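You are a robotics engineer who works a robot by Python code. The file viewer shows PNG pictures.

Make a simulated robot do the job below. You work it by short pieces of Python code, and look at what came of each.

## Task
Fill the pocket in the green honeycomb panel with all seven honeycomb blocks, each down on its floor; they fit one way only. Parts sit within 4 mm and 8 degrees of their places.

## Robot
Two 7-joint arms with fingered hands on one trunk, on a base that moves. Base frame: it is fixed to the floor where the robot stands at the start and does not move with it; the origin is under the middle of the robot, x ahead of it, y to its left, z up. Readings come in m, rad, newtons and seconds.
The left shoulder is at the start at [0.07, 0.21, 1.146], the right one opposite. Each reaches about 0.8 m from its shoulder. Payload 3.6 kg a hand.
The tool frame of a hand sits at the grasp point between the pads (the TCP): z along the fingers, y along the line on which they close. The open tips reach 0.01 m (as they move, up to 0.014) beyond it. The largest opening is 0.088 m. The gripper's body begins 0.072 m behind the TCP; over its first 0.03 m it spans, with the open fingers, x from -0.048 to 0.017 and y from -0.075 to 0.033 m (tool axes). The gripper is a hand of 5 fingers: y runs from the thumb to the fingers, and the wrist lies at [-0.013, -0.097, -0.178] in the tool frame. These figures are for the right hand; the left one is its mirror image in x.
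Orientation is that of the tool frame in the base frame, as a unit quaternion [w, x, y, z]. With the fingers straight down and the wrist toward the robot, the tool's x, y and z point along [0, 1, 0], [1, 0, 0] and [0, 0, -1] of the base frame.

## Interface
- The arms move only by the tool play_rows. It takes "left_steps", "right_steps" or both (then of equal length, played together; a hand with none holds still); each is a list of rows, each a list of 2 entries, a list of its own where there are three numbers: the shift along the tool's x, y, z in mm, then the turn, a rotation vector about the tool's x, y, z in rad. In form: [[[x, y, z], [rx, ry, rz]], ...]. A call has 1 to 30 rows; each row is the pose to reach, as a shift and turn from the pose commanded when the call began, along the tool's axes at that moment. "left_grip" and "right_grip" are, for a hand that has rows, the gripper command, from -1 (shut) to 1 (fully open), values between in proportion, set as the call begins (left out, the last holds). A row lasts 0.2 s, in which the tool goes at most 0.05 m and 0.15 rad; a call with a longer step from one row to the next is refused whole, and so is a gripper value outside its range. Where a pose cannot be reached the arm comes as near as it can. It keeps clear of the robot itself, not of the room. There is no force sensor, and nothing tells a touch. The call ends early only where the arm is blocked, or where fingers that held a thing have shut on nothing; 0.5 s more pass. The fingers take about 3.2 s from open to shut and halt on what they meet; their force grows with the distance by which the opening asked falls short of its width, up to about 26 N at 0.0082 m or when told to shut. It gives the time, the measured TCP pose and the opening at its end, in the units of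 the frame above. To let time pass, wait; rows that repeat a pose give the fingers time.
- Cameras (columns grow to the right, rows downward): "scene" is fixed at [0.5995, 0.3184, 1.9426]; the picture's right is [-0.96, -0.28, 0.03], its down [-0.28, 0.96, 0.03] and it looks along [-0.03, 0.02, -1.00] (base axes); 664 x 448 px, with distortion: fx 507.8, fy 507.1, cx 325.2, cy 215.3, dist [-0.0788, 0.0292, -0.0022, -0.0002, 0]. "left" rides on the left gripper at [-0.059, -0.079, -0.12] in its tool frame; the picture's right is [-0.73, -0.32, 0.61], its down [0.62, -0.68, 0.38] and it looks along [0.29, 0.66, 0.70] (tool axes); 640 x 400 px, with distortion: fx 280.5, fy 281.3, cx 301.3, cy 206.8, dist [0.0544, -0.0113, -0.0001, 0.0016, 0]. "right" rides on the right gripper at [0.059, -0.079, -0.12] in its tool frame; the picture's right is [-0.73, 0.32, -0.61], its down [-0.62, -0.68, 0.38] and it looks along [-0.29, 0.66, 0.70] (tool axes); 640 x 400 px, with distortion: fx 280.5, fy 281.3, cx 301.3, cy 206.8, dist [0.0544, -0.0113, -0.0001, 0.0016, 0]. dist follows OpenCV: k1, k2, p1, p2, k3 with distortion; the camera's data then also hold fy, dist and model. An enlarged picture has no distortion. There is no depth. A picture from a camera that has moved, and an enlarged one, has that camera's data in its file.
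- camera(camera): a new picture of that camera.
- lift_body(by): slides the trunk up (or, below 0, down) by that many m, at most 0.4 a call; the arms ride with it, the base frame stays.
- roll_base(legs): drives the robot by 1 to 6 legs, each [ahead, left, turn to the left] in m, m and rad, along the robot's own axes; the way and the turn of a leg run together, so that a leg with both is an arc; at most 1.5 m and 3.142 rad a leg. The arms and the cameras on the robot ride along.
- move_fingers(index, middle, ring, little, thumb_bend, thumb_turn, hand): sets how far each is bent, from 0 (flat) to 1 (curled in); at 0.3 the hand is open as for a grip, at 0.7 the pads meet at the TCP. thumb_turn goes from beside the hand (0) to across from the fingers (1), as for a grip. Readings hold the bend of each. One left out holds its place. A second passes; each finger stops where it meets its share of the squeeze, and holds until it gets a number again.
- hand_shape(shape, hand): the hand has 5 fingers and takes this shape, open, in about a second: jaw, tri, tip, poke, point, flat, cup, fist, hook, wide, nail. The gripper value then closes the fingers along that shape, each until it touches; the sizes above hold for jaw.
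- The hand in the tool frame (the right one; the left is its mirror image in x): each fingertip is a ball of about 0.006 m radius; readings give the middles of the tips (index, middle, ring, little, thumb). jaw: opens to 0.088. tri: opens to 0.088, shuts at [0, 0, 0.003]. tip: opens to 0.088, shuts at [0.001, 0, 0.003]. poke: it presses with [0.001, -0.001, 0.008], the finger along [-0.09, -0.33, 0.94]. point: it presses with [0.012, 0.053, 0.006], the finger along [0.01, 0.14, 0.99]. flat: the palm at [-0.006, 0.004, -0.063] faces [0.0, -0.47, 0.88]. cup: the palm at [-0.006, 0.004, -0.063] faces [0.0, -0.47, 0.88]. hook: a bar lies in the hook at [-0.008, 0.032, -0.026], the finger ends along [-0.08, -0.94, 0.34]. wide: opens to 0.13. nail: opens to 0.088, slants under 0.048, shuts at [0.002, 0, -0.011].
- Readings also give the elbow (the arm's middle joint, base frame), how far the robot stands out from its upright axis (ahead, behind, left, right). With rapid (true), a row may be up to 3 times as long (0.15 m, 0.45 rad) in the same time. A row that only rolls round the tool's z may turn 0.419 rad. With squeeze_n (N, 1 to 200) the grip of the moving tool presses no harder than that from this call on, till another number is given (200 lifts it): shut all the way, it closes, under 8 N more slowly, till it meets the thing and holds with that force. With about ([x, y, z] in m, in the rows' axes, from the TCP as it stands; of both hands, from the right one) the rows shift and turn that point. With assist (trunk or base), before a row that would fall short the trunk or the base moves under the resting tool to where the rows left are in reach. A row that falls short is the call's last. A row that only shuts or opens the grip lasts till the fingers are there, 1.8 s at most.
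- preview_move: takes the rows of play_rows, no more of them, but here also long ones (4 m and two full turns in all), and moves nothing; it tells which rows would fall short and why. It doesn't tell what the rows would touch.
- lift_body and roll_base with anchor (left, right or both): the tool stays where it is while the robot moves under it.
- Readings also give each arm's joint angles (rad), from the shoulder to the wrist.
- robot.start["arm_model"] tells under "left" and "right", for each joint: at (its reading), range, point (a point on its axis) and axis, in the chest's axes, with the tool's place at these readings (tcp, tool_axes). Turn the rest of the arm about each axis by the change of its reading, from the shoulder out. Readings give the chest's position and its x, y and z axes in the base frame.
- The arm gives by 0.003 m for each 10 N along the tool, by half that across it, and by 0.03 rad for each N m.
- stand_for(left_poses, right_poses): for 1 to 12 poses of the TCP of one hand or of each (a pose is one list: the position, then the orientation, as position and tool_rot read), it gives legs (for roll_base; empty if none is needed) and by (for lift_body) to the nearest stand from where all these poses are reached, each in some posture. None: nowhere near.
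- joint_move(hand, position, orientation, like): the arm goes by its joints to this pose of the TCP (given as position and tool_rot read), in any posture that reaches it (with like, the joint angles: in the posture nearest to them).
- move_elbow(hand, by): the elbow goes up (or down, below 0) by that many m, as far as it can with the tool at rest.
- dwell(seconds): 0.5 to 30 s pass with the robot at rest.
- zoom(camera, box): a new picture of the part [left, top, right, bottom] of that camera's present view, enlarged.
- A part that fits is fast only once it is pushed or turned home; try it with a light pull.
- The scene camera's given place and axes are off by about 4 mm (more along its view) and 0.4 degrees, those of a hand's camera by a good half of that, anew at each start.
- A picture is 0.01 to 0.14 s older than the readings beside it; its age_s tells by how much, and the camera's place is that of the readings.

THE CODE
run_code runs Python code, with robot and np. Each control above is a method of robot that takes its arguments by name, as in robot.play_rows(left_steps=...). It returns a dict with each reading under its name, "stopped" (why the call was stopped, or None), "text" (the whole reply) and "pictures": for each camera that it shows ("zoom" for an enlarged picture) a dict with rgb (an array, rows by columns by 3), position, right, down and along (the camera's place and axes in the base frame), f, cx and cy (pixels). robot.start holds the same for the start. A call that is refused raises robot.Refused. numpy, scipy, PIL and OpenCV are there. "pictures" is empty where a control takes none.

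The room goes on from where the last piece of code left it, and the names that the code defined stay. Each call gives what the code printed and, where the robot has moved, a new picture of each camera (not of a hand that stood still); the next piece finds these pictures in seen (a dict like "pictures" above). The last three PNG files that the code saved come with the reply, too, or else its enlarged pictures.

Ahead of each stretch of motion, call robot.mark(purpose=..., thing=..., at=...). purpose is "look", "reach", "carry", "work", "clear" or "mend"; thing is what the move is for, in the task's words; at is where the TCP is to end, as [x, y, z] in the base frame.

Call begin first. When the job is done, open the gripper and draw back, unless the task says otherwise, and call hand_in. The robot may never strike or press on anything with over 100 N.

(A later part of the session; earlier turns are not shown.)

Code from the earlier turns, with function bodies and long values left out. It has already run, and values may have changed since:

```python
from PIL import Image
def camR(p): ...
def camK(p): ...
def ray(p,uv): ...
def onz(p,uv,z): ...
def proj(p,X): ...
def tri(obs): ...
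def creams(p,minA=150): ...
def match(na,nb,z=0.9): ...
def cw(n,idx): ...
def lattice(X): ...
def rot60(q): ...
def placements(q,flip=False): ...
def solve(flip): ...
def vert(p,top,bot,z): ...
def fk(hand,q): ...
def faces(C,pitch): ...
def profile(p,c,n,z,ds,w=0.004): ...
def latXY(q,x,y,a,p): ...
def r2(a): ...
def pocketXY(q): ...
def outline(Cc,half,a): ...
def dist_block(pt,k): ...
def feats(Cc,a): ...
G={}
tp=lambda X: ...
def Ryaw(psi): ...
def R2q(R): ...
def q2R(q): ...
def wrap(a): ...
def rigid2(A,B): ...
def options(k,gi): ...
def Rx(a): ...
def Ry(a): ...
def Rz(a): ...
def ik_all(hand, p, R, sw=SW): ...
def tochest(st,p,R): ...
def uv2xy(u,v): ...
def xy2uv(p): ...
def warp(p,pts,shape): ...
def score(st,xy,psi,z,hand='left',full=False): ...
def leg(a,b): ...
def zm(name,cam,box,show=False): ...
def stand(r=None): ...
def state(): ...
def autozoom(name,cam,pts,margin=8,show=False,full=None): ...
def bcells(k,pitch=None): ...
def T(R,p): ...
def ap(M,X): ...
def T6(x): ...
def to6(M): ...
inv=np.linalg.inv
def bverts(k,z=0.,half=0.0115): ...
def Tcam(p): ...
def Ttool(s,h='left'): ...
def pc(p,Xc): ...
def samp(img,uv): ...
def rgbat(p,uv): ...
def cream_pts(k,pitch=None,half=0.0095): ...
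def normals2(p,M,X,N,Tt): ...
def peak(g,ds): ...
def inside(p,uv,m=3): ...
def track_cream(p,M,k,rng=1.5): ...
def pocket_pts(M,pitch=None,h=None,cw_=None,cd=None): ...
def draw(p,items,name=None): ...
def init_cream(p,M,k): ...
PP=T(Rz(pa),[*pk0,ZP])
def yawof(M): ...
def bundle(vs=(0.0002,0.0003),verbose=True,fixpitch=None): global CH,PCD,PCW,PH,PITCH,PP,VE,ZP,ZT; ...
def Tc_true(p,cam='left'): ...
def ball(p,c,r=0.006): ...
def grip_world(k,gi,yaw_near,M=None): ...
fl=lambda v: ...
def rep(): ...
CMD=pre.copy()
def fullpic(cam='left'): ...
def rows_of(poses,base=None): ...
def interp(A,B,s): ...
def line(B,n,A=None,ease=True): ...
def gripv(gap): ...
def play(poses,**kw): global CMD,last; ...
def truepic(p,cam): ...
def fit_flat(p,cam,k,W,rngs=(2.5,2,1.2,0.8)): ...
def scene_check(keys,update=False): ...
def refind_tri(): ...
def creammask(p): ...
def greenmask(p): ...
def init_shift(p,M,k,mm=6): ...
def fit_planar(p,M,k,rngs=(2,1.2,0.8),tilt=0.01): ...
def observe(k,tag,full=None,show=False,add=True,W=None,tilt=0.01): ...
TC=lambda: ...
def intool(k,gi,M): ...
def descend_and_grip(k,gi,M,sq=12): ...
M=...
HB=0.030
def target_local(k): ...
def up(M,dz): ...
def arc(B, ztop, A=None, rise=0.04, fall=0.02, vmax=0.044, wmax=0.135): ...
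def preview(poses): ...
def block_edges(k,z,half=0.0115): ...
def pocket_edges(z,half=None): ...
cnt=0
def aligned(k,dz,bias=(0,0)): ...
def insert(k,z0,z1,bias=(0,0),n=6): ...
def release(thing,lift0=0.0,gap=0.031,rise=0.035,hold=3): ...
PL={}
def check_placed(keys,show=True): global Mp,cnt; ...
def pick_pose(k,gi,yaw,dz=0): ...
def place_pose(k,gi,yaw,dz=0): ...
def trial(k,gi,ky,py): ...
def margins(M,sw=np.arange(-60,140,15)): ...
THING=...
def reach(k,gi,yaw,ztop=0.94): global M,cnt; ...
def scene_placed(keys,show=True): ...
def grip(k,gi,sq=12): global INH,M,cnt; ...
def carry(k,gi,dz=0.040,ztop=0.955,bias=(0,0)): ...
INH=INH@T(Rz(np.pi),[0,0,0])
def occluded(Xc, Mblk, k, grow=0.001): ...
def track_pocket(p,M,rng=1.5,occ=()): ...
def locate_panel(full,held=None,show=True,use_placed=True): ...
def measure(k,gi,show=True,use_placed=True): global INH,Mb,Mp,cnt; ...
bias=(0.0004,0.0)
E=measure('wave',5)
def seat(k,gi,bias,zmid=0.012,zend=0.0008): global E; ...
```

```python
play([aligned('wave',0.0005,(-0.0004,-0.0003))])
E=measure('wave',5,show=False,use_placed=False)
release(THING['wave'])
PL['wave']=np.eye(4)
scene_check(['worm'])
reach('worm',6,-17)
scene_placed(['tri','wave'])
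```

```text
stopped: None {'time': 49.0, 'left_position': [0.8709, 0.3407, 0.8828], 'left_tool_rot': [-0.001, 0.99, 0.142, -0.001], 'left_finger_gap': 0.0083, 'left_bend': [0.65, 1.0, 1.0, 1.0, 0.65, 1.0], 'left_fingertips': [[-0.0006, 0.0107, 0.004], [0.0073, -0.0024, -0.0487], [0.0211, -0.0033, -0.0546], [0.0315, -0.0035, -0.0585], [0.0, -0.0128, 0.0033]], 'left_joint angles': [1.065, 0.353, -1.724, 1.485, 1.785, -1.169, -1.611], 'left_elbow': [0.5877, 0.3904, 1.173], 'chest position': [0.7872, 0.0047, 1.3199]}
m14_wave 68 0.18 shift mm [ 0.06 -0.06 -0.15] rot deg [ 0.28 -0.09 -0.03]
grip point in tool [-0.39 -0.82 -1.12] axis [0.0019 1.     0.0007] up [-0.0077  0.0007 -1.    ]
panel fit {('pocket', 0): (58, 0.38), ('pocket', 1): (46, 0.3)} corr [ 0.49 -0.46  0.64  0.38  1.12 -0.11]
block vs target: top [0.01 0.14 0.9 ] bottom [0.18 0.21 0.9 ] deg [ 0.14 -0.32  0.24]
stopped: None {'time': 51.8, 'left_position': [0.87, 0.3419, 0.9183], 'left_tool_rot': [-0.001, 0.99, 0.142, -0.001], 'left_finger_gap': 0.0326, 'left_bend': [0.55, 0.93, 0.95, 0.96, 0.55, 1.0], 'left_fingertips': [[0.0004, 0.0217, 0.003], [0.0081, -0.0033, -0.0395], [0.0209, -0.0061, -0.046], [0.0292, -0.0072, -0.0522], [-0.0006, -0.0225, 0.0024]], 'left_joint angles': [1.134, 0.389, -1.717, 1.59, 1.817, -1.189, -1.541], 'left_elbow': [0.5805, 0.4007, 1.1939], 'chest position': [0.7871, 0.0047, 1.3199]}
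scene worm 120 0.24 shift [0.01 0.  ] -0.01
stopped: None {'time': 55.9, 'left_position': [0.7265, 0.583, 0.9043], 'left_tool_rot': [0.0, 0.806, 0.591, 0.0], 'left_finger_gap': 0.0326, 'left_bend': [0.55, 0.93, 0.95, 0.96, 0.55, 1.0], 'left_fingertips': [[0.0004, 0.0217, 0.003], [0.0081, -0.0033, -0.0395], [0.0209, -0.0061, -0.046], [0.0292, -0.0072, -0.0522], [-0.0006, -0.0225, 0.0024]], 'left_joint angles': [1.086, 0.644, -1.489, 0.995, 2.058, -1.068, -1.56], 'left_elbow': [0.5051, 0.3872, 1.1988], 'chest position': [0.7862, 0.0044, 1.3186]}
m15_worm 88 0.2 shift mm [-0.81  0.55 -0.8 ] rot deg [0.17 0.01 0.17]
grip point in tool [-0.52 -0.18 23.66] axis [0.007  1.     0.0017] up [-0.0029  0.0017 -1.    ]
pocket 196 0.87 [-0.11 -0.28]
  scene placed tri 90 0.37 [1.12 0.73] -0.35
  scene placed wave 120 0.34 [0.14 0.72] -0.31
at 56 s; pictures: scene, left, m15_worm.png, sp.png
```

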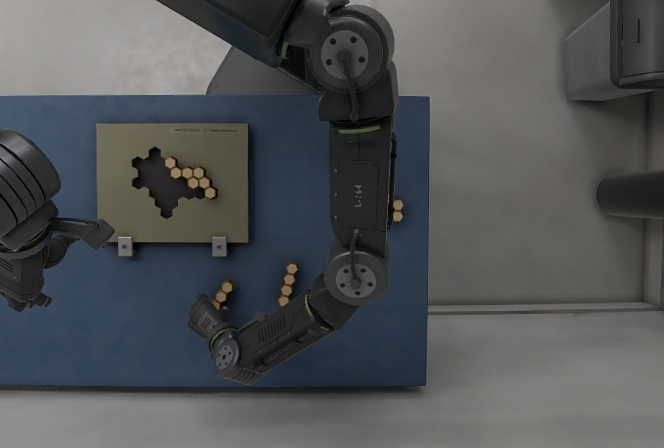

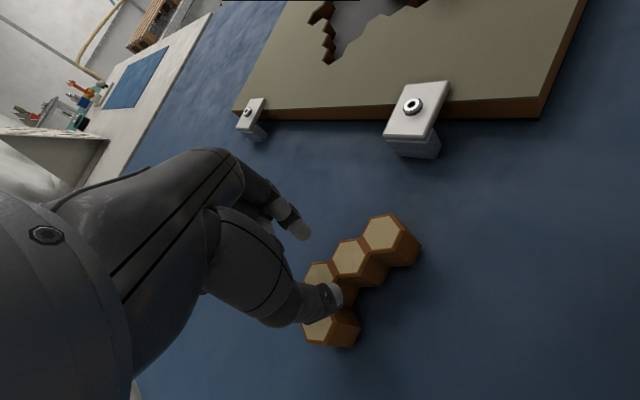

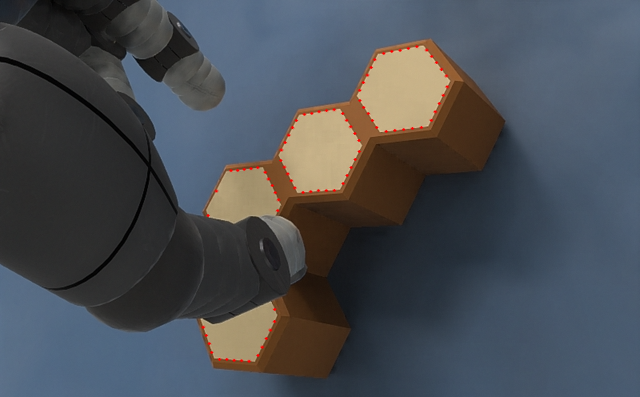

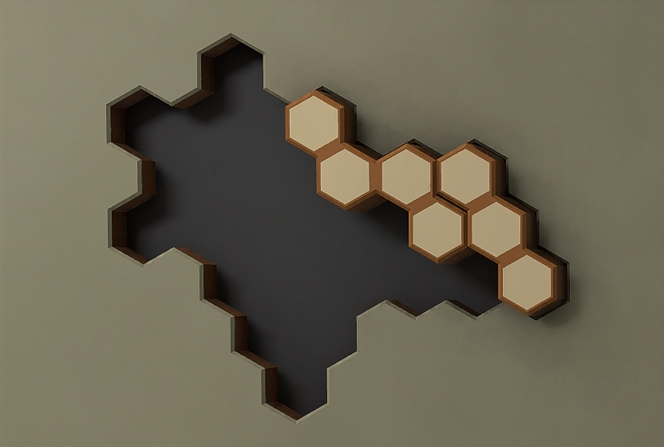

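```python
DEPTH=0.0163;GRIP=np.array([-0.0005,-0.0005,-0.0028])
def scene_placed(keys,show=True):
    p=zm('sp','scene',[112,140,236,224]);Mc=inv(Tc_true(p,'scene'))@PP
    t=track_pocket(p,Mc,1.5,[(k,Mc@target_local(k)) for k in keys]);ok=t['ok']
    r=((pc(p,ap(Mc,pocket_pts(Mc)[0][ok]))-t['e'][ok])*t['n'][ok]).sum(1);print('pocket edges',ok.sum(),'median px',np.median(np.abs(r)).round(2))
    for k in keys:
        W,t,rms=fit_flat(p,'scene',k,PP@target_local(k))
        if W is None: print(k,'hidden');continue
        E=inv(PP@target_local(k))@W;print('  scene placed',k,t['ok'].sum(),round(rms,2),(E[:2,3]*1000).round(2),round(np.degrees(yawof(E)),2));PL[k]=E
    if show: Image.fromarray(p['rgb']).save('/tmp/sp.png')
scene_placed(['tri','wave'],False)
bias=(0.0003,0.0003)
if grip('worm',6) and abs(INH[2,2])>0.997: E=carry('worm',6,dz=0.038,bias=bias)
```

```text
pocket edges 168 median px 0.36
  scene placed tri 90 0.35 [0.77 0.28] -0.23
  scene placed wave 120 0.33 [-0.17  0.42] -0.11
grip point in tool [-0.52 -0.18 23.66] axis [0.007  1.     0.0017] up [-0.0029  0.0017 -1.    ]
stopped: None {'time': 57.3, 'left_position': [0.726, 0.581, 0.8776], 'left_tool_rot': [0.0, 0.803, 0.595, 0.0], 'left_finger_gap': 0.0326, 'left_bend': [0.55, 0.93, 0.95, 0.96, 0.55, 1.0], 'left_fingertips': [[0.0004, 0.0217, 0.003], [0.0081, -0.0033, -0.0395], [0.0209, -0.0061, -0.046], [0.0292, -0.0072, -0.0522], [-0.0006, -0.0225, 0.0024]], 'left_joint angles': [1.037, 0.592, -1.468, 0.897, 2.061, -1.059, -1.62], 'left_elbow': [0.5156, 0.3828, 1.1841], 'chest position': [0.7862, 0.0044, 1.3186]}
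m16_worm 77 0.17 shift mm [-0.13 -0.41 -0.74] rot deg [0.02 0.06 0.  ]
grip point in tool [-0.23 -0.98 -2.12] axis [-0.0027  1.      0.0045] up [-0.0012  0.0045 -1.    ]
stopped: None {'time': 59.4, 'left_position': [0.7258, 0.5809, 0.8776], 'left_tool_rot': [0.0, 0.803, 0.595, 0.001], 'left_finger_gap': 0.0107, 'left_bend': [0.66, 0.98, 0.99, 1.0, 0.65, 1.0], 'left_fingertips': [[-0.0067, 0.0102, 0.0027], [0.0077, -0.0031, -0.0465], [0.0197, -0.0061, -0.0508], [0.0303, -0.0072, -0.056], [-0.0002, -0.0108, 0.0017]], 'left_joint angles': [1.037, 0.593, -1.468, 0.899, 2.061, -1.059, -1.62], 'left_elbow': [0.5156, 0.3828, 1.1841], 'chest position': [0.7862, 0.0043, 1.3186]}
m17_worm 76 0.25 shift mm [ 0.18 -1.39 -0.14] rot deg [  0.57   1.77 -14.16]
grip point in tool [-2.38  0.25 -2.52] axis [-0.2473  0.9683  0.0357] up [-0.0052  0.0355 -0.9994]
rows 13 yaw -59.53933059346311
stopped: None {'time': 63.1, 'left_position': [0.8622, 0.3838, 0.92], 'left_tool_rot': [0.019, 0.964, 0.265, 0.001], 'left_finger_gap': 0.0106, 'left_bend': [0.66, 1.0, 1.0, 1.0, 0.64, 1.0], 'left_fingertips': [[-0.0012, 0.0105, 0.0029], [0.0076, -0.0014, -0.0507], [0.0222, -0.004, -0.0545], [0.0311, -0.0046, -0.0589], [-0.0014, -0.012, 0.0024]], 'left_joint angles': [1.117, 0.469, -1.651, 1.518, 1.881, -1.133, -1.491], 'left_elbow': [0.5523, 0.3992, 1.1911], 'chest position': [0.7871, 0.0051, 1.32]}
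m18_worm 64 0.51 shift mm [ 0.05 -0.52  0.06] rot deg [-0.55 -0.07 16.81]
grip point in tool [-1.01  0.01 -2.64] axis [0.0435 0.9987 0.0256] up [-0.0036  0.0257 -0.9997]
panel fit {('pocket', 0): (44, 0.58), ('pocket', 1): (34, 0.33), ('tri', 2): (64, 0.26), ('wave', 3): (25, 0.36)} corr [ 0.04  0.34 -0.17  0.26  0.93  0.73]
block vs target: top [ 0.7  -0.68 39.13] bottom [ 0.69 -1.08 39.13] deg [-0.76  0.13 17.07]
at 63 s; pictures: scene, left, m17_worm.png, m18_pocket.png, m18_worm.png
```

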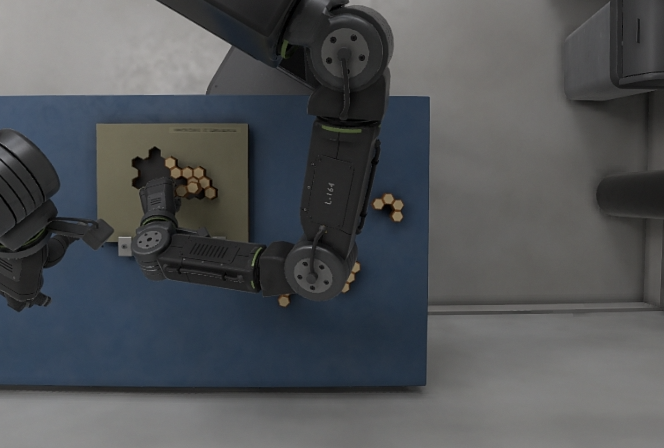

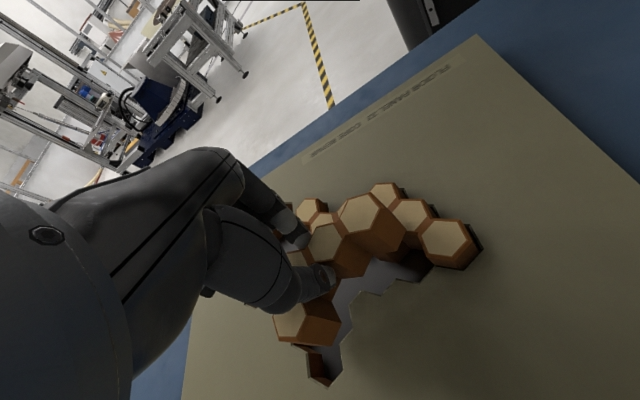

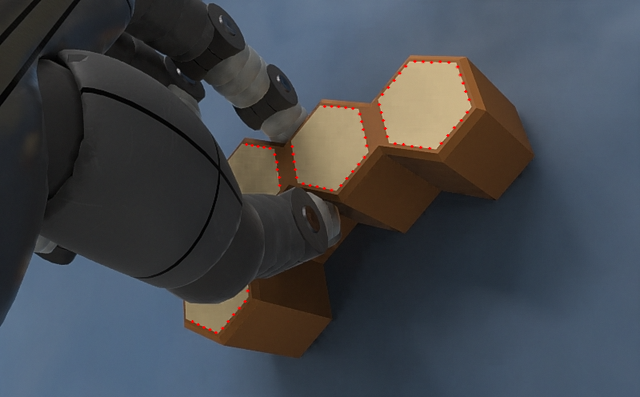

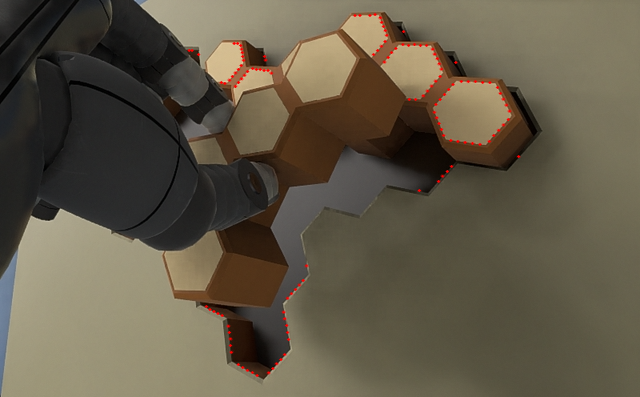

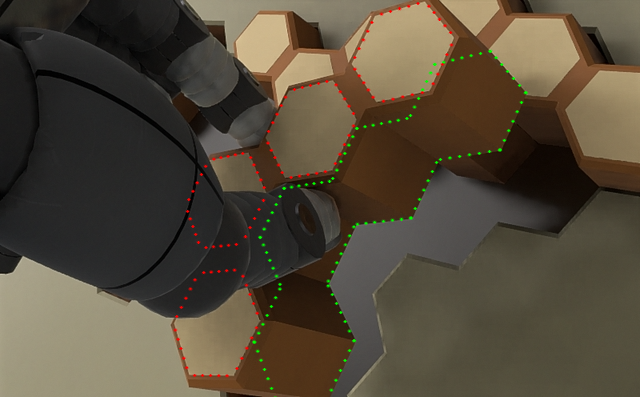

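```python
play(line(aligned('worm',0.0335,bias),4))
E=measure('worm',6)
```

```text
stopped: None {'time': 64.3, 'left_position': [0.8604, 0.3845, 0.9144], 'left_tool_rot': [0.013, 0.993, 0.118, 0.0], 'left_finger_gap': 0.0102, 'left_bend': [0.66, 1.0, 1.0, 1.0, 0.65, 1.0], 'left_fingertips': [[-0.0012, 0.0105, 0.0029], [0.0076, -0.0014, -0.0507], [0.0222, -0.004, -0.0545], [0.0311, -0.0046, -0.0589], [0.0003, -0.0126, 0.0019]], 'left_joint angles': [1.18, 0.365, -1.747, 1.403, 1.951, -1.264, -1.763], 'left_elbow': [0.5896, 0.4035, 1.2066], 'chest position': [0.7874, 0.004, 1.3199]}
m19_worm 84 0.26 shift mm [ 1.    0.31 -0.12] rot deg [ 0.43 -0.33 -4.67]
grip point in tool [-0.39  0.18 -2.51] axis [-0.0379  0.9988  0.0315] up [-0.011   0.0311 -0.9995]
panel fit {('pocket', 0): (53, 0.63), ('pocket', 1): (29, 0.65), ('tri', 2): (57, 0.25), ('wave', 3): (21, 0.46)} corr [ 0.44 -0.34 -0.28  1.46  1.    0.85]
block vs target: top [ 1.57  1.89 33.07] bottom [ 1.89  1.99 33.07] deg [ 0.22 -0.6  -4.77]
at 64 s; pictures: scene, left, m19_pocket.png, m19_worm.png
```

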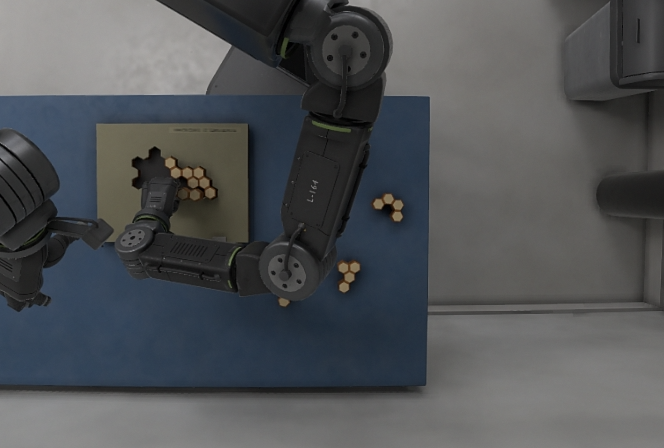

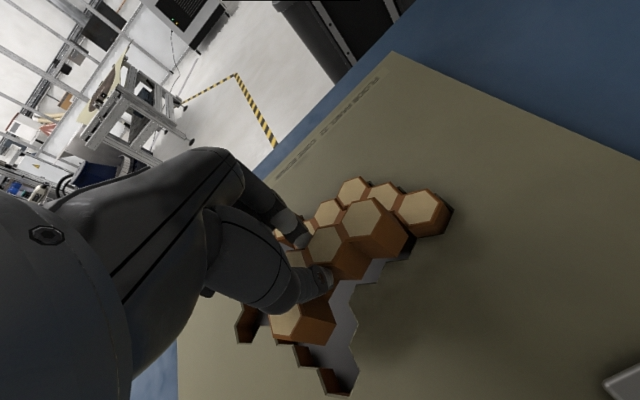

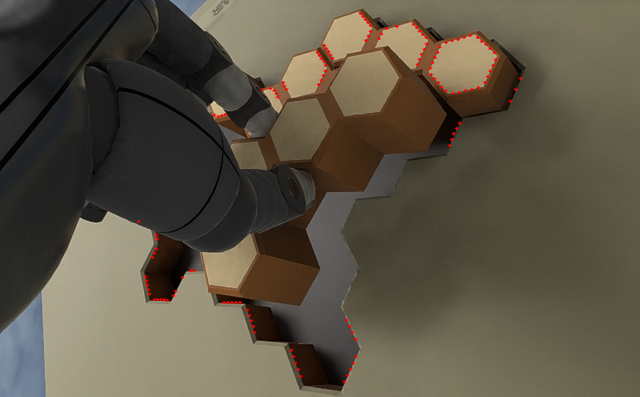

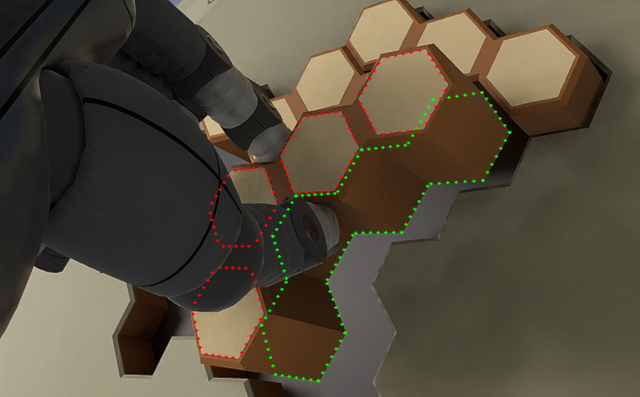

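```python
def good(E,bias,tol=0.0009):
    V=block_edges(curk,-HB);d=ap(E,V)-V;e=np.linalg.norm(d[:,:2]-bias,axis=1).max();print('worst bottom-edge error mm',round(e*1000,2));return e<tol
curk='worm'
play(line(aligned('worm',0.0322,bias),2))
E=measure('worm',6)
if good(E,bias): seat('worm',6,bias,zend=0.0012)
```

```text
stopped: None {'time': 65.1, 'left_position': [0.8579, 0.3823, 0.9133], 'left_tool_rot': [0.015, 0.987, 0.158, -0.005], 'left_finger_gap': 0.0102, 'left_bend': [0.66, 1.0, 1.0, 1.0, 0.65, 1.0], 'left_fingertips': [[-0.0012, 0.0105, 0.0029], [0.0076, -0.0014, -0.0507], [0.0222, -0.004, -0.0545], [0.0311, -0.0046, -0.0589], [0.0003, -0.0126, 0.0019]], 'left_joint angles': [1.171, 0.387, -1.742, 1.428, 1.946, -1.223, -1.691], 'left_elbow': [0.5825, 0.4056, 1.1995], 'chest position': [0.787, 0.004, 1.3199]}
m20_worm 83 0.26 shift mm [ 0.02 -0.02 -0.03] rot deg [ 0.04 -0.18 -0.03]
grip point in tool [-0.37  0.21 -2.48] axis [-0.0384  0.9988  0.0313] up [-0.0142  0.0308 -0.9994]
panel fit {('pocket', 0): (49, 0.74), ('pocket', 1): (26, 0.28), ('tri', 2): (56, 0.25), ('wave', 3): (16, 0.48)} corr [ 0.76 -0.12 -0.07  0.24  0.72 -1.19]
block vs target: top [-0.4   0.39 31.97] bottom [-0.37  0.41 31.97] deg [ 0.05 -0.06 -0.28]
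worst bottom-edge error mm 0.8
stopped: None {'time': 66.5, 'left_position': [0.8616, 0.3832, 0.893], 'left_tool_rot': [0.017, 0.987, 0.162, -0.005], 'left_finger_gap': 0.0102, 'left_bend': [0.66, 1.0, 1.0, 1.0, 0.65, 1.0], 'left_fingertips': [[-0.0012, 0.0105, 0.0029], [0.0076, -0.0014, -0.0507], [0.0222, -0.004, -0.0545], [0.0311, -0.0046, -0.0589], [-0.0008, -0.013, 0.0016]], 'left_joint angles': [1.129, 0.363, -1.742, 1.363, 1.934, -1.211, -1.728], 'left_elbow': [0.5888, 0.3998, 1.1869], 'chest position': [0.7873, 0.0039, 1.3199]}
m21_worm 81 0.38 shift mm [-0.54 -0.16  0.03] rot deg [-0.17 -0.35  1.27]
grip point in tool [-0.82  0.13 -2.54] axis [-0.0163  0.9995  0.0264] up [-0.0192  0.0261 -0.9995]
panel fit {('pocket', 0): (66, 1.08), ('pocket', 1): (48, 1.56), ('tri', 2): (67, 0.35), ('wave', 3): (40, 0.8)} corr [ 0.79  0.28  0.44  0.13  2.09 -2.84]
block vs target: top [ 1.08  0.19 10.73] bottom [ 1.27  0.   10.73] deg [-0.36 -0.36  1.38]
stopped: None {'time': 67.4, 'left_position': [0.8592, 0.3834, 0.8828], 'left_tool_rot': [0.012, 0.989, 0.15, -0.011], 'left_finger_gap': 0.0102, 'left_bend': [0.66, 1.0, 1.0, 1.0, 0.65, 1.0], 'left_fingertips': [[-0.0012, 0.0105, 0.0029], [0.0076, -0.0014, -0.0507], [0.0222, -0.004, -0.0545], [0.0311, -0.0046, -0.0589], [-0.0008, -0.013, 0.0016]], 'left_joint angles': [1.117, 0.342, -1.749, 1.33, 1.92, -1.22, -1.749], 'left_elbow': [0.5946, 0.3989, 1.1827], 'chest position': [0.7873, 0.004, 1.3199]}
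m22_worm 85 0.45 shift mm [-0.05 -0.01  0.02] rot deg [-0.18 -0.11  0.15]
grip point in tool [-0.85  0.12 -2.59] axis [-0.0138  0.9996  0.0228] up [-0.0201  0.0225 -0.9995]
panel fit {('pocket', 0): (55, 1.04), ('pocket', 1): (43, 1.34), ('tri', 2): (74, 0.35), ('wave', 3): (44, 0.72)} corr [-0.05 -1.74 -0.87  0.77  0.82 -1.4 ]
block vs target: top [0.55 0.4  1.57] bottom [0.5  0.44 1.57] deg [0.07 0.11 0.26]
at 67 s; pictures: scene, left, m21_worm.png, m22_pocket.png, m22_worm.png
```

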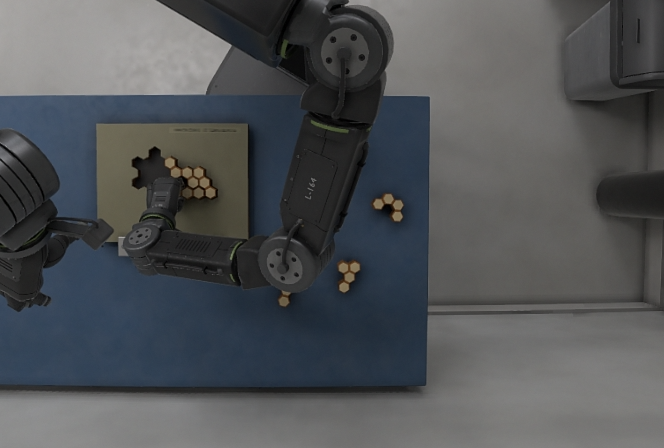

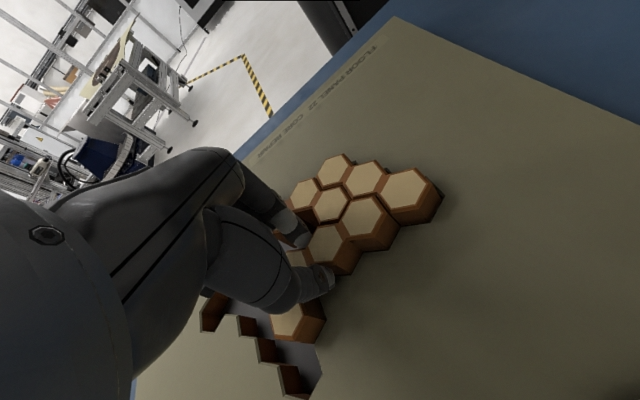

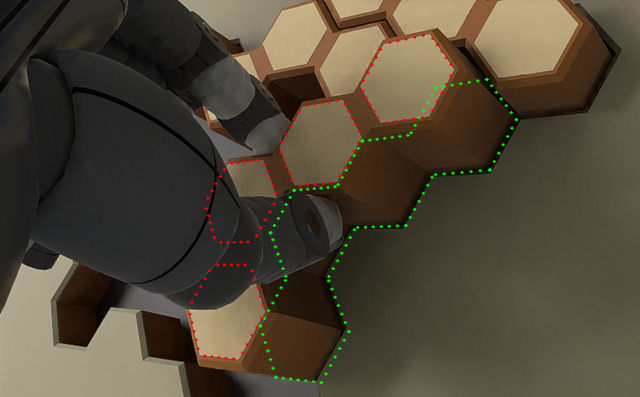

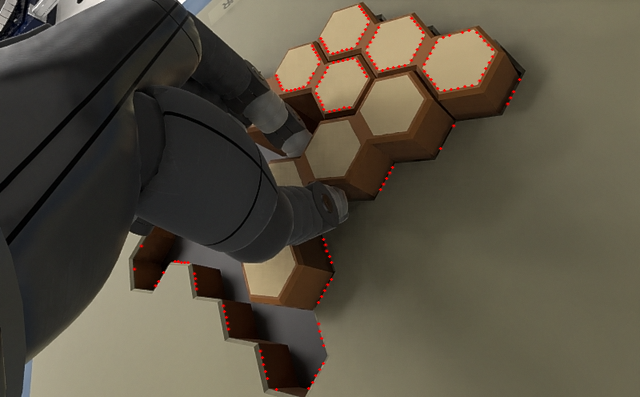

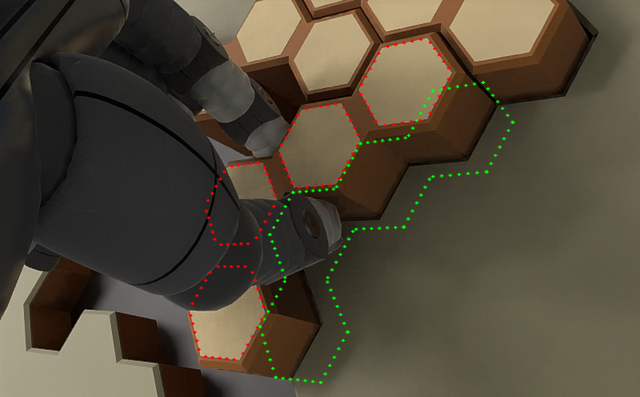

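```python
g=dict(G['pistol'][4]);g['lm']=g['lm']+0.0028*np.array([-0.866,-0.5]);G['pistol'].append(g);GP=len(G['pistol'])-1
print(GP,g['lm'],g['ld'],'com off',g['ld'][0]*g['lm'][1]-g['ld'][1]*g['lm'][0])
def reach(k,gi,yaw,ztop=0.94,gap=0.031):
    global M,cnt,curk
    curk=k;a=pick_pose(k,gi,yaw);path=arc(up(a,0.023),ztop,rise=0.0,fall=0.005)
    r=robot.preview_move(left_steps=rows_of(path))
    if 'every row is in reach' not in r['text']: print(r['text']);return False
    robot.mark(purpose='reach',thing=THING[k],at=fl(a[:3,3]))
    play(path,left_grip=gripv(gap));cnt+=1
    M=observe(k,f'm{cnt}',show=True,add=False);intool(k,gi,M);return True
release(THING['worm'],gap=0.024)
PL['worm']=np.eye(4)
scene_check(['pistol'])
reach('pistol',GP,18,gap=0.037)
scene_placed(['tri','wave','worm'])
```

```text
9 [0.0006 0.0038] [ 0.5   -0.866] com off 0.002396214023610111
stopped: None {'time': 69.9, 'left_position': [0.8589, 0.3798, 0.919], 'left_tool_rot': [0.011, 0.989, 0.15, -0.01], 'left_finger_gap': 0.0233, 'left_bend': [0.58, 0.93, 0.95, 0.96, 0.59, 1.0], 'left_fingertips': [[-0.0002, 0.0177, 0.0043], [0.007, -0.0032, -0.0399], [0.0206, -0.006, -0.0469], [0.0297, -0.0069, -0.0521], [0.0, -0.0188, 0.0011]], 'left_joint angles': [1.187, 0.386, -1.749, 1.445, 1.944, -1.23, -1.677], 'left_elbow': [0.5814, 0.4069, 1.2045], 'chest position': [0.7871, 0.0039, 1.32]}
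scene pistol 117 0.25 shift [ 0.05 -0.05] -0.02
stopped: None {'time': 74.0, 'left_position': [0.4725, 0.4529, 0.9023], 'left_tool_rot': [0.0, 0.585, 0.811, -0.001], 'left_finger_gap': 0.0352, 'left_bend': [0.52, 0.93, 0.95, 0.96, 0.54, 1.0], 'left_fingertips': [[0.0008, 0.0243, 0.0041], [0.007, -0.0032, -0.0399], [0.0213, -0.0056, -0.0464], [0.0297, -0.0069, -0.0521], [-0.0003, -0.0252, 0.0018]], 'left_joint angles': [0.909, 1.503, -1.686, 1.644, 2.429, -0.545, -1.607], 'left_elbow': [0.3151, 0.2316, 1.2873], 'chest position': [0.7858, 0.0032, 1.3198]}
m23_pistol 104 0.25 shift mm [-0.5   0.07 -1.1 ] rot deg [ 0.11 -0.09  0.01]
grip point in tool [ 0.22  0.81 22.66] axis [-0.0014  1.     -0.0001] up [-0.0019 -0.0001 -1.    ]
pocket edges 143 median px 0.45
  scene placed tri 90 0.29 [ 0.39 -0.22] 0.3
  scene placed wave 120 0.26 [ 0.08 -0.07] 0.53
  scene placed worm 120 0.28 [0.18 0.6 ] 0.22
at 74 s; pictures: scene, left, m23_pistol.png, sp.png
```

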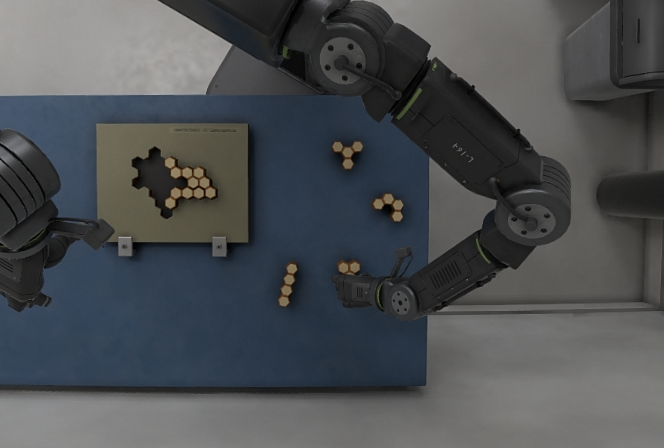

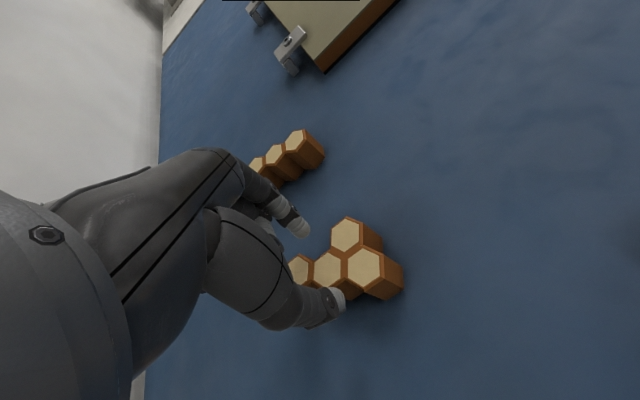

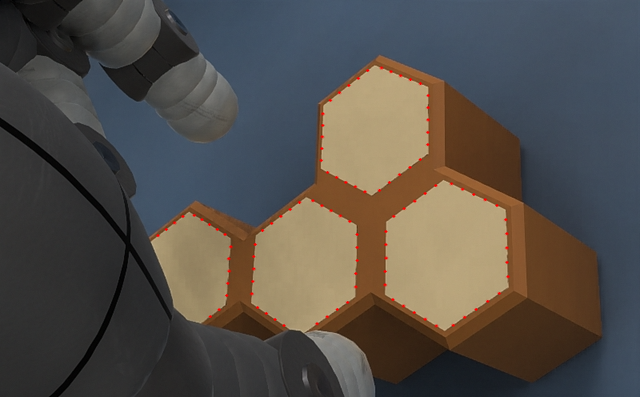

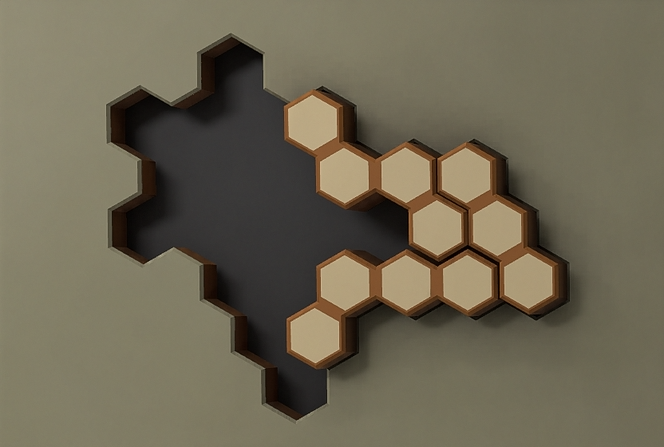

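```python
def grip(k,gi,sq=8):
    global M,cnt,INH,INH0
    descend_and_grip(k,gi,M);cnt+=1
    M=observe(k,f'm{cnt}',add=False);INH0,mm,d=intool(k,gi,M)
    if np.abs(mm-GRIP).max()>0.002: print('NOT GRIPPED');return False
    play([CMD],left_grip=-1,squeeze_n=sq);cnt+=1
    M=observe(k,f'm{cnt}',show=True,add=False,tilt=0.05);INH,mm,d=intool(k,gi,M);return True
GRIP=np.array([-0.0003,-0.0005,-0.0025])
grip('pistol',GP)
```

```text
grip point in tool [ 0.22  0.81 22.66] axis [-0.0014  1.     -0.0001] up [-0.0019 -0.0001 -1.    ]
stopped: None {'time': 75.4, 'left_position': [0.4754, 0.454, 0.8772], 'left_tool_rot': [0.0, 0.585, 0.811, -0.001], 'left_finger_gap': 0.0352, 'left_bend': [0.52, 0.93, 0.95, 0.96, 0.54, 1.0], 'left_fingertips': [[0.0008, 0.0243, 0.0041], [0.007, -0.0032, -0.0399], [0.0213, -0.0056, -0.0464], [0.0297, -0.0069, -0.0521], [-0.0003, -0.0252, 0.0018]], 'left_joint angles': [0.855, 1.442, -1.684, 1.573, 2.51, -0.52, -1.7], 'left_elbow': [0.3249, 0.2435, 1.271], 'chest position': [0.7857, 0.0033, 1.3198]}
m24_pistol 86 0.25 shift mm [-0.77 -0.09 -0.89] rot deg [ 0.08  0.   -0.04]
grip point in tool [-0.58 -0.28 -1.83] axis [-0.0012  1.      0.0012] up [-0.0027  0.0012 -1.    ]
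stopped: None {'time': 77.0, 'left_position': [0.4754, 0.4539, 0.8771], 'left_tool_rot': [0.0, 0.585, 0.811, -0.001], 'left_finger_gap': 0.0164, 'left_bend': [0.63, 0.97, 0.99, 1.0, 0.6, 1.0], 'left_fingertips': [[-0.0002, 0.0129, 0.0045], [0.0069, -0.0027, -0.0451], [0.0208, -0.0056, -0.0508], [0.0299, -0.0072, -0.0563], [0.0004, -0.0175, 0.0013]], 'left_joint angles': [0.855, 1.442, -1.684, 1.573, 2.51, -0.52, -1.7], 'left_elbow': [0.3249, 0.2435, 1.271], 'chest position': [0.7858, 0.0033, 1.3198]}
m25_pistol 79 0.2 shift mm [-2.32 -0.82 -0.47] rot deg [ 0.43  0.1  -0.42]
grip point in tool [-0.67 -1.88 -2.31] axis [-0.0082  1.      0.0007] up [-0.0092  0.0006 -1.    ]
at 77 s; pictures: scene, left, m25_pistol.png
```

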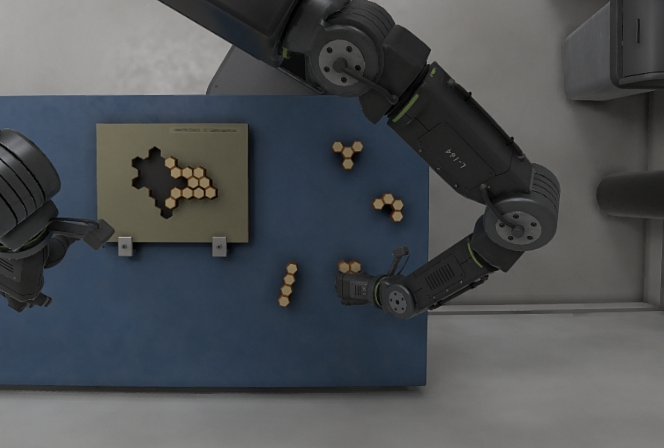

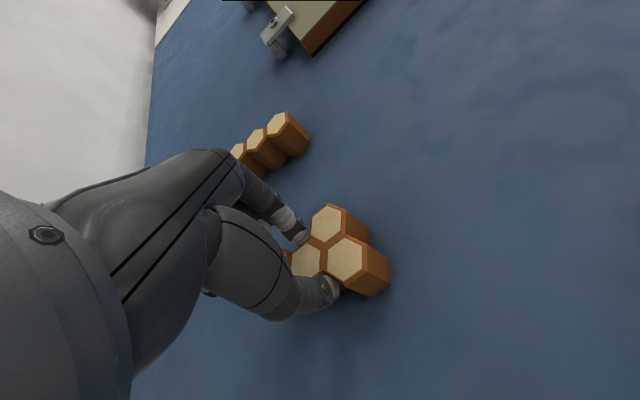

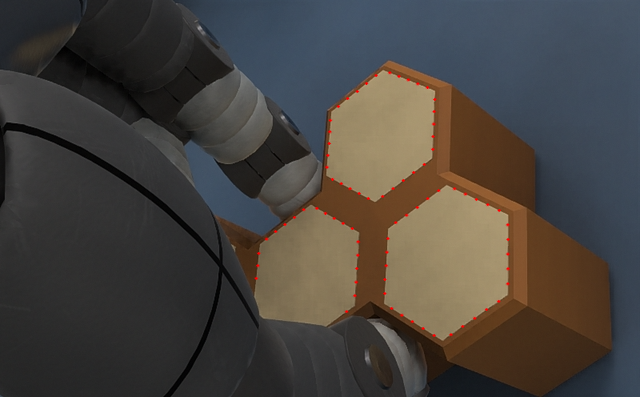

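```python
bias=(0.0001,-0.0002)
E=carry('pistol',GP,dz=0.037,bias=bias)
good(E,bias)
```

```text
rows 18 yaw -43.39719454906215
stopped: None {'time': 81.1, 'left_position': [0.9465, 0.3394, 0.9195], 'left_tool_rot': [0.004, 0.918, 0.397, -0.003], 'left_finger_gap': 0.0164, 'left_bend': [0.62, 1.0, 1.0, 1.0, 0.59, 1.0], 'left_fingertips': [[-0.0002, 0.0129, 0.0045], [0.0066, -0.0021, -0.0505], [0.0212, -0.0038, -0.0552], [0.0312, -0.0053, -0.0591], [0.0, -0.0175, 0.0024]], 'left_joint angles': [1.129, 0.305, -1.724, 1.574, 1.686, -0.864, -0.981], 'left_elbow': [0.6057, 0.3992, 1.1853], 'chest position': [0.7879, 0.0045, 1.3195]}
m26_pistol 77 0.21 shift mm [ 0.39 -0.33 -0.09] rot deg [0.47 0.26 0.73]
grip point in tool [-0.68 -1.39 -2.25] axis [0.0045 0.9999 0.0095] up [-0.012   0.0095 -0.9999]
panel fit {('pocket', 0): (45, 0.97), ('pocket', 1): (21, 0.4), ('tri', 2): (36, 0.17), ('wave', 3): (109, 0.22)} corr [ 0.09  0.18 -0.55 -0.36  0.85 -0.76]
block vs target: top [ 0.61 -1.05 37.61] bottom [ 0.68 -0.91 37.61] deg [ 0.26 -0.12  0.73]
worst bottom-edge error mm 1.29
at 81 s; pictures: scene, left, m26_pocket.png, m26_pistol.png
```

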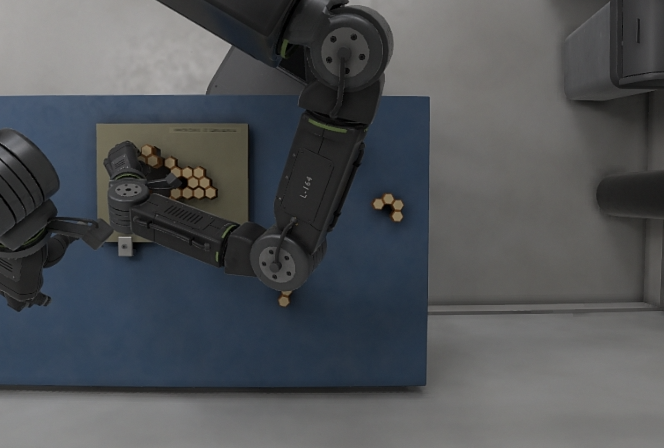

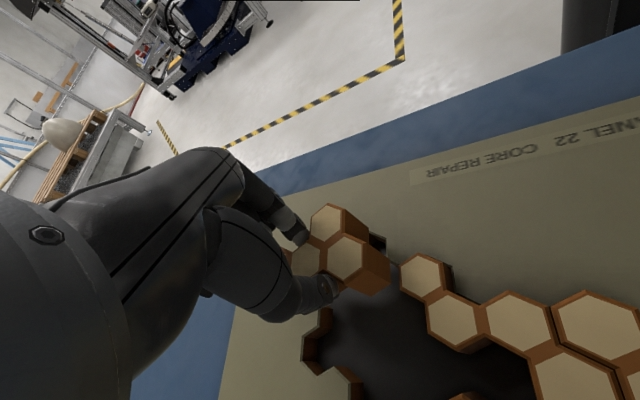

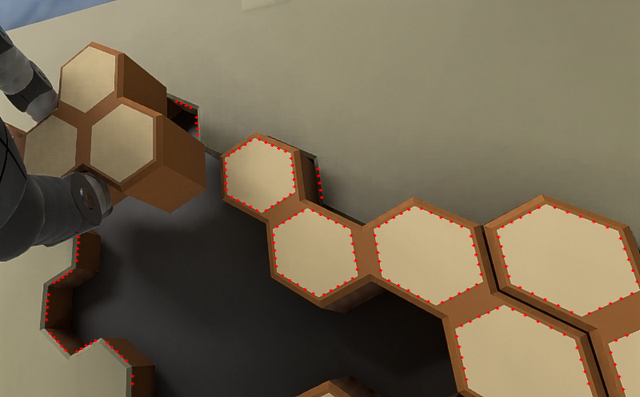

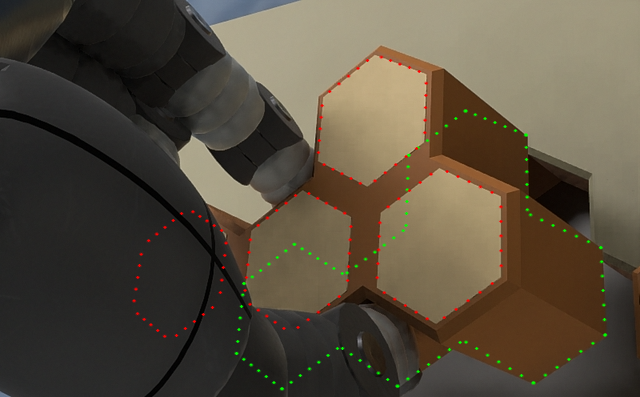

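```python
insert('pistol',E[2,3],0.0188,bias,n=4)
E=measure('pistol',GP)
if good(E,bias,0.0011):
    insert('pistol',E[2,3],0.001,bias,n=5);E=measure('pistol',GP)
```

```text
stopped: None {'time': 82.4, 'left_position': [0.9447, 0.3397, 0.8993], 'left_tool_rot': [0.005, 0.92, 0.392, -0.003], 'left_finger_gap': 0.0164, 'left_bend': [0.62, 1.0, 1.0, 1.0, 0.59, 1.0], 'left_fingertips': [[-0.0002, 0.0129, 0.0045], [0.0066, -0.0021, -0.0505], [0.0212, -0.0038, -0.0552], [0.0312, -0.0053, -0.0591], [0.0, -0.0175, 0.0024]], 'left_joint angles': [1.089, 0.288, -1.724, 1.513, 1.689, -0.86, -1.044], 'left_elbow': [0.6082, 0.3957, 1.1763], 'chest position': [0.788, 0.0045, 1.3195]}
m27_pistol 76 0.2 shift mm [ 0.04 -0.   -0.02] rot deg [ 0.01 -0.04 -0.03]
grip point in tool [-0.66 -1.36 -2.23] axis [0.004 1.    0.009] up [-0.0126  0.009  -0.9999]
panel fit {('pocket', 0): (37, 0.93), ('pocket', 1): (14, 0.94), ('tri', 2): (27, 0.22), ('wave', 3): (111, 0.22), ('worm', 4): (1, 0.09)} corr [ 0.1  -0.8   0.36  0.93  0.05 -0.4 ]
block vs target: top [ 0.75  0.67 18.05] bottom [ 0.85  0.73 18.05] deg [ 0.13 -0.18  0.23]
worst bottom-edge error mm 1.32
at 82 s; pictures: scene, left, m27_pocket.png, m27_pistol.png
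```

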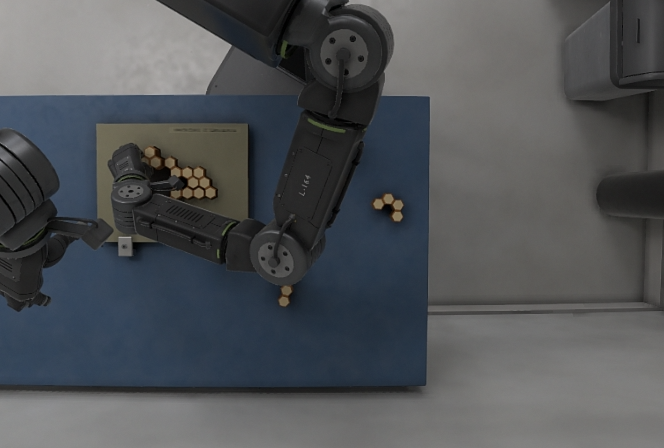

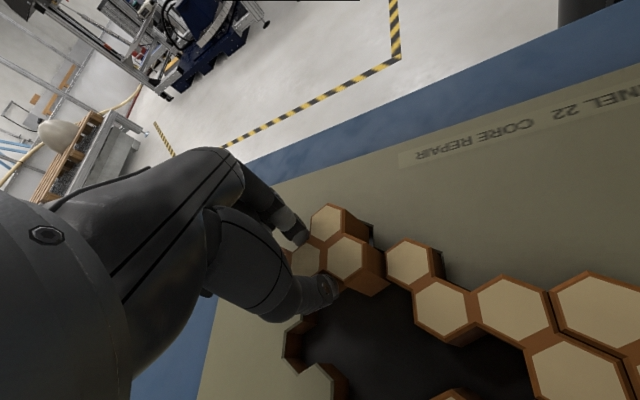

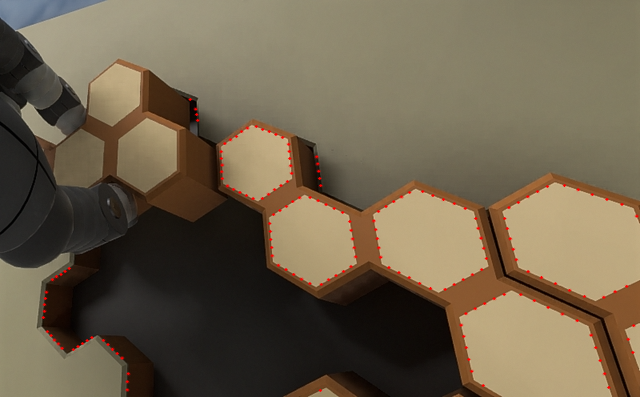

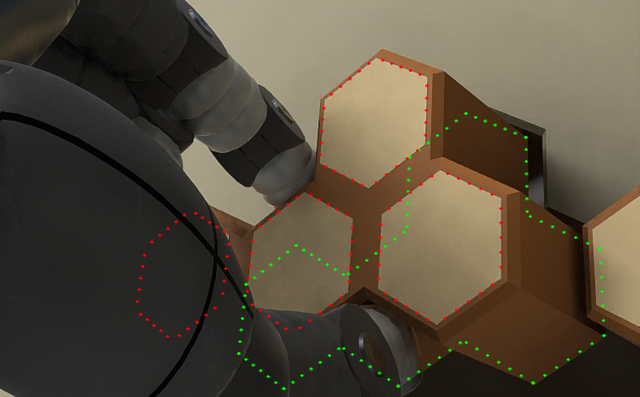

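```python
b=(0.0003,0.0001)
play([aligned('pistol',z,b) for z in (0.0178,0.016,0.012,0.007,0.003,0.0012)])
E=measure('pistol',GP)
```

```text
stopped: None {'time': 83.9, 'left_position': [0.9446, 0.3401, 0.8838], 'left_tool_rot': [0.004, 0.921, 0.389, -0.007], 'left_finger_gap': 0.0164, 'left_bend': [0.62, 1.0, 1.0, 1.0, 0.59, 1.0], 'left_fingertips': [[-0.0002, 0.0129, 0.0045], [0.0066, -0.0021, -0.0505], [0.0212, -0.0038, -0.0552], [0.0312, -0.0053, -0.0591], [0.0, -0.0175, 0.0024]], 'left_joint angles': [1.075, 0.267, -1.749, 1.463, 1.712, -0.85, -1.087], 'left_elbow': [0.6128, 0.3915, 1.1725], 'chest position': [0.7879, 0.0045, 1.3194]}
m28_pistol 78 0.22 shift mm [ 0.01 -0.01 -0.01] rot deg [ 0.07  0.01 -0.01]
grip point in tool [-0.66 -1.35 -2.22] axis [0.0038 0.9999 0.01  ] up [-0.0133  0.01   -0.9999]
panel fit {('pocket', 0): (33, 0.95), ('pocket', 1): (12, 1.48), ('tri', 2): (23, 0.23), ('wave', 3): (111, 0.22)} corr [0.81 0.07 0.65 0.2  0.98 0.34]
block vs target: top [0.07 0.31 2.98] bottom [-0.11  0.36  2.98] deg [ 0.09  0.35 -0.26]
at 84 s; pictures: scene, left, m28_pocket.png, m28_pistol.png
```

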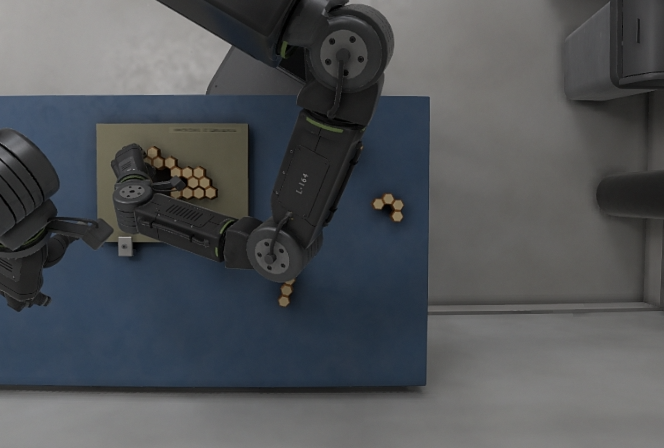

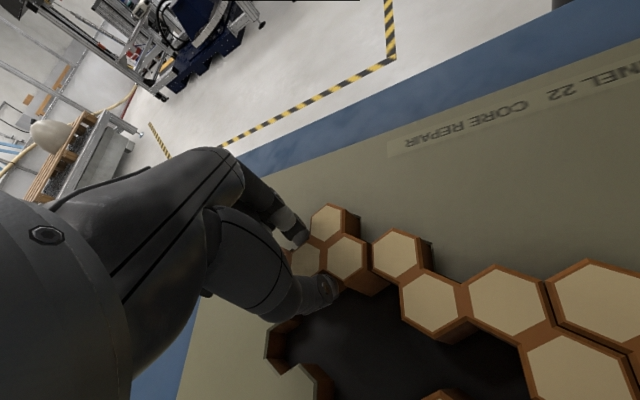

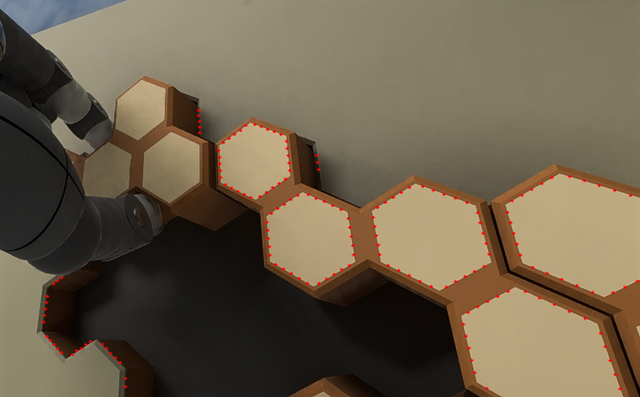

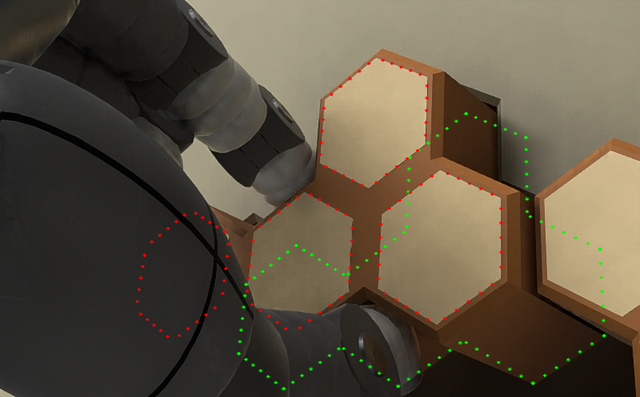

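```python
release(THING['pistol'],lift0=-0.001,gap=0.031)
PL['pistol']=np.eye(4)
scene_check(['arch']);trial('arch',12,13,46)
check_placed(['wave','pistol'])
```

```text
stopped: None {'time': 86.4, 'left_position': [0.9457, 0.3409, 0.9172], 'left_tool_rot': [0.004, 0.921, 0.389, -0.007], 'left_finger_gap': 0.0307, 'left_bend': [0.54, 0.93, 0.95, 0.96, 0.55, 1.0], 'left_fingertips': [[0.0006, 0.0216, 0.0041], [0.0071, -0.0029, -0.0403], [0.021, -0.0063, -0.0463], [0.0316, -0.0074, -0.0514], [0.0004, -0.0226, 0.0023]], 'left_joint angles': [1.129, 0.295, -1.724, 1.552, 1.707, -0.883, -1.011], 'left_elbow': [0.6094, 0.399, 1.187], 'chest position': [0.7879, 0.0044, 1.3194]}
scene arch 120 0.24 shift [ 0.03 -0.03] 0.05
arch 12 13 46 every row is in reach
m29_pocket 70 1.09 shift mm [-0.74 -2.27  2.31] rot deg [2.23 1.72 0.9 ]
m29_wave 114 0.16 shift mm [-0.05  2.32 -2.24] rot deg [-2.18 -1.78 -0.39]
  placed wave [ 0.67  2.13 -2.33] [-2.6  -1.08 -0.39]
m29_pistol 100 0.23 shift mm [0.32 1.87 0.11] rot deg [-2.31 -1.66 -1.2 ]
  placed pistol [0.85 1.7  0.05] [-2.67 -0.97 -1.2 ]
at 86 s; pictures: scene, left, m29_pocket.png, m29_pistol.png
```

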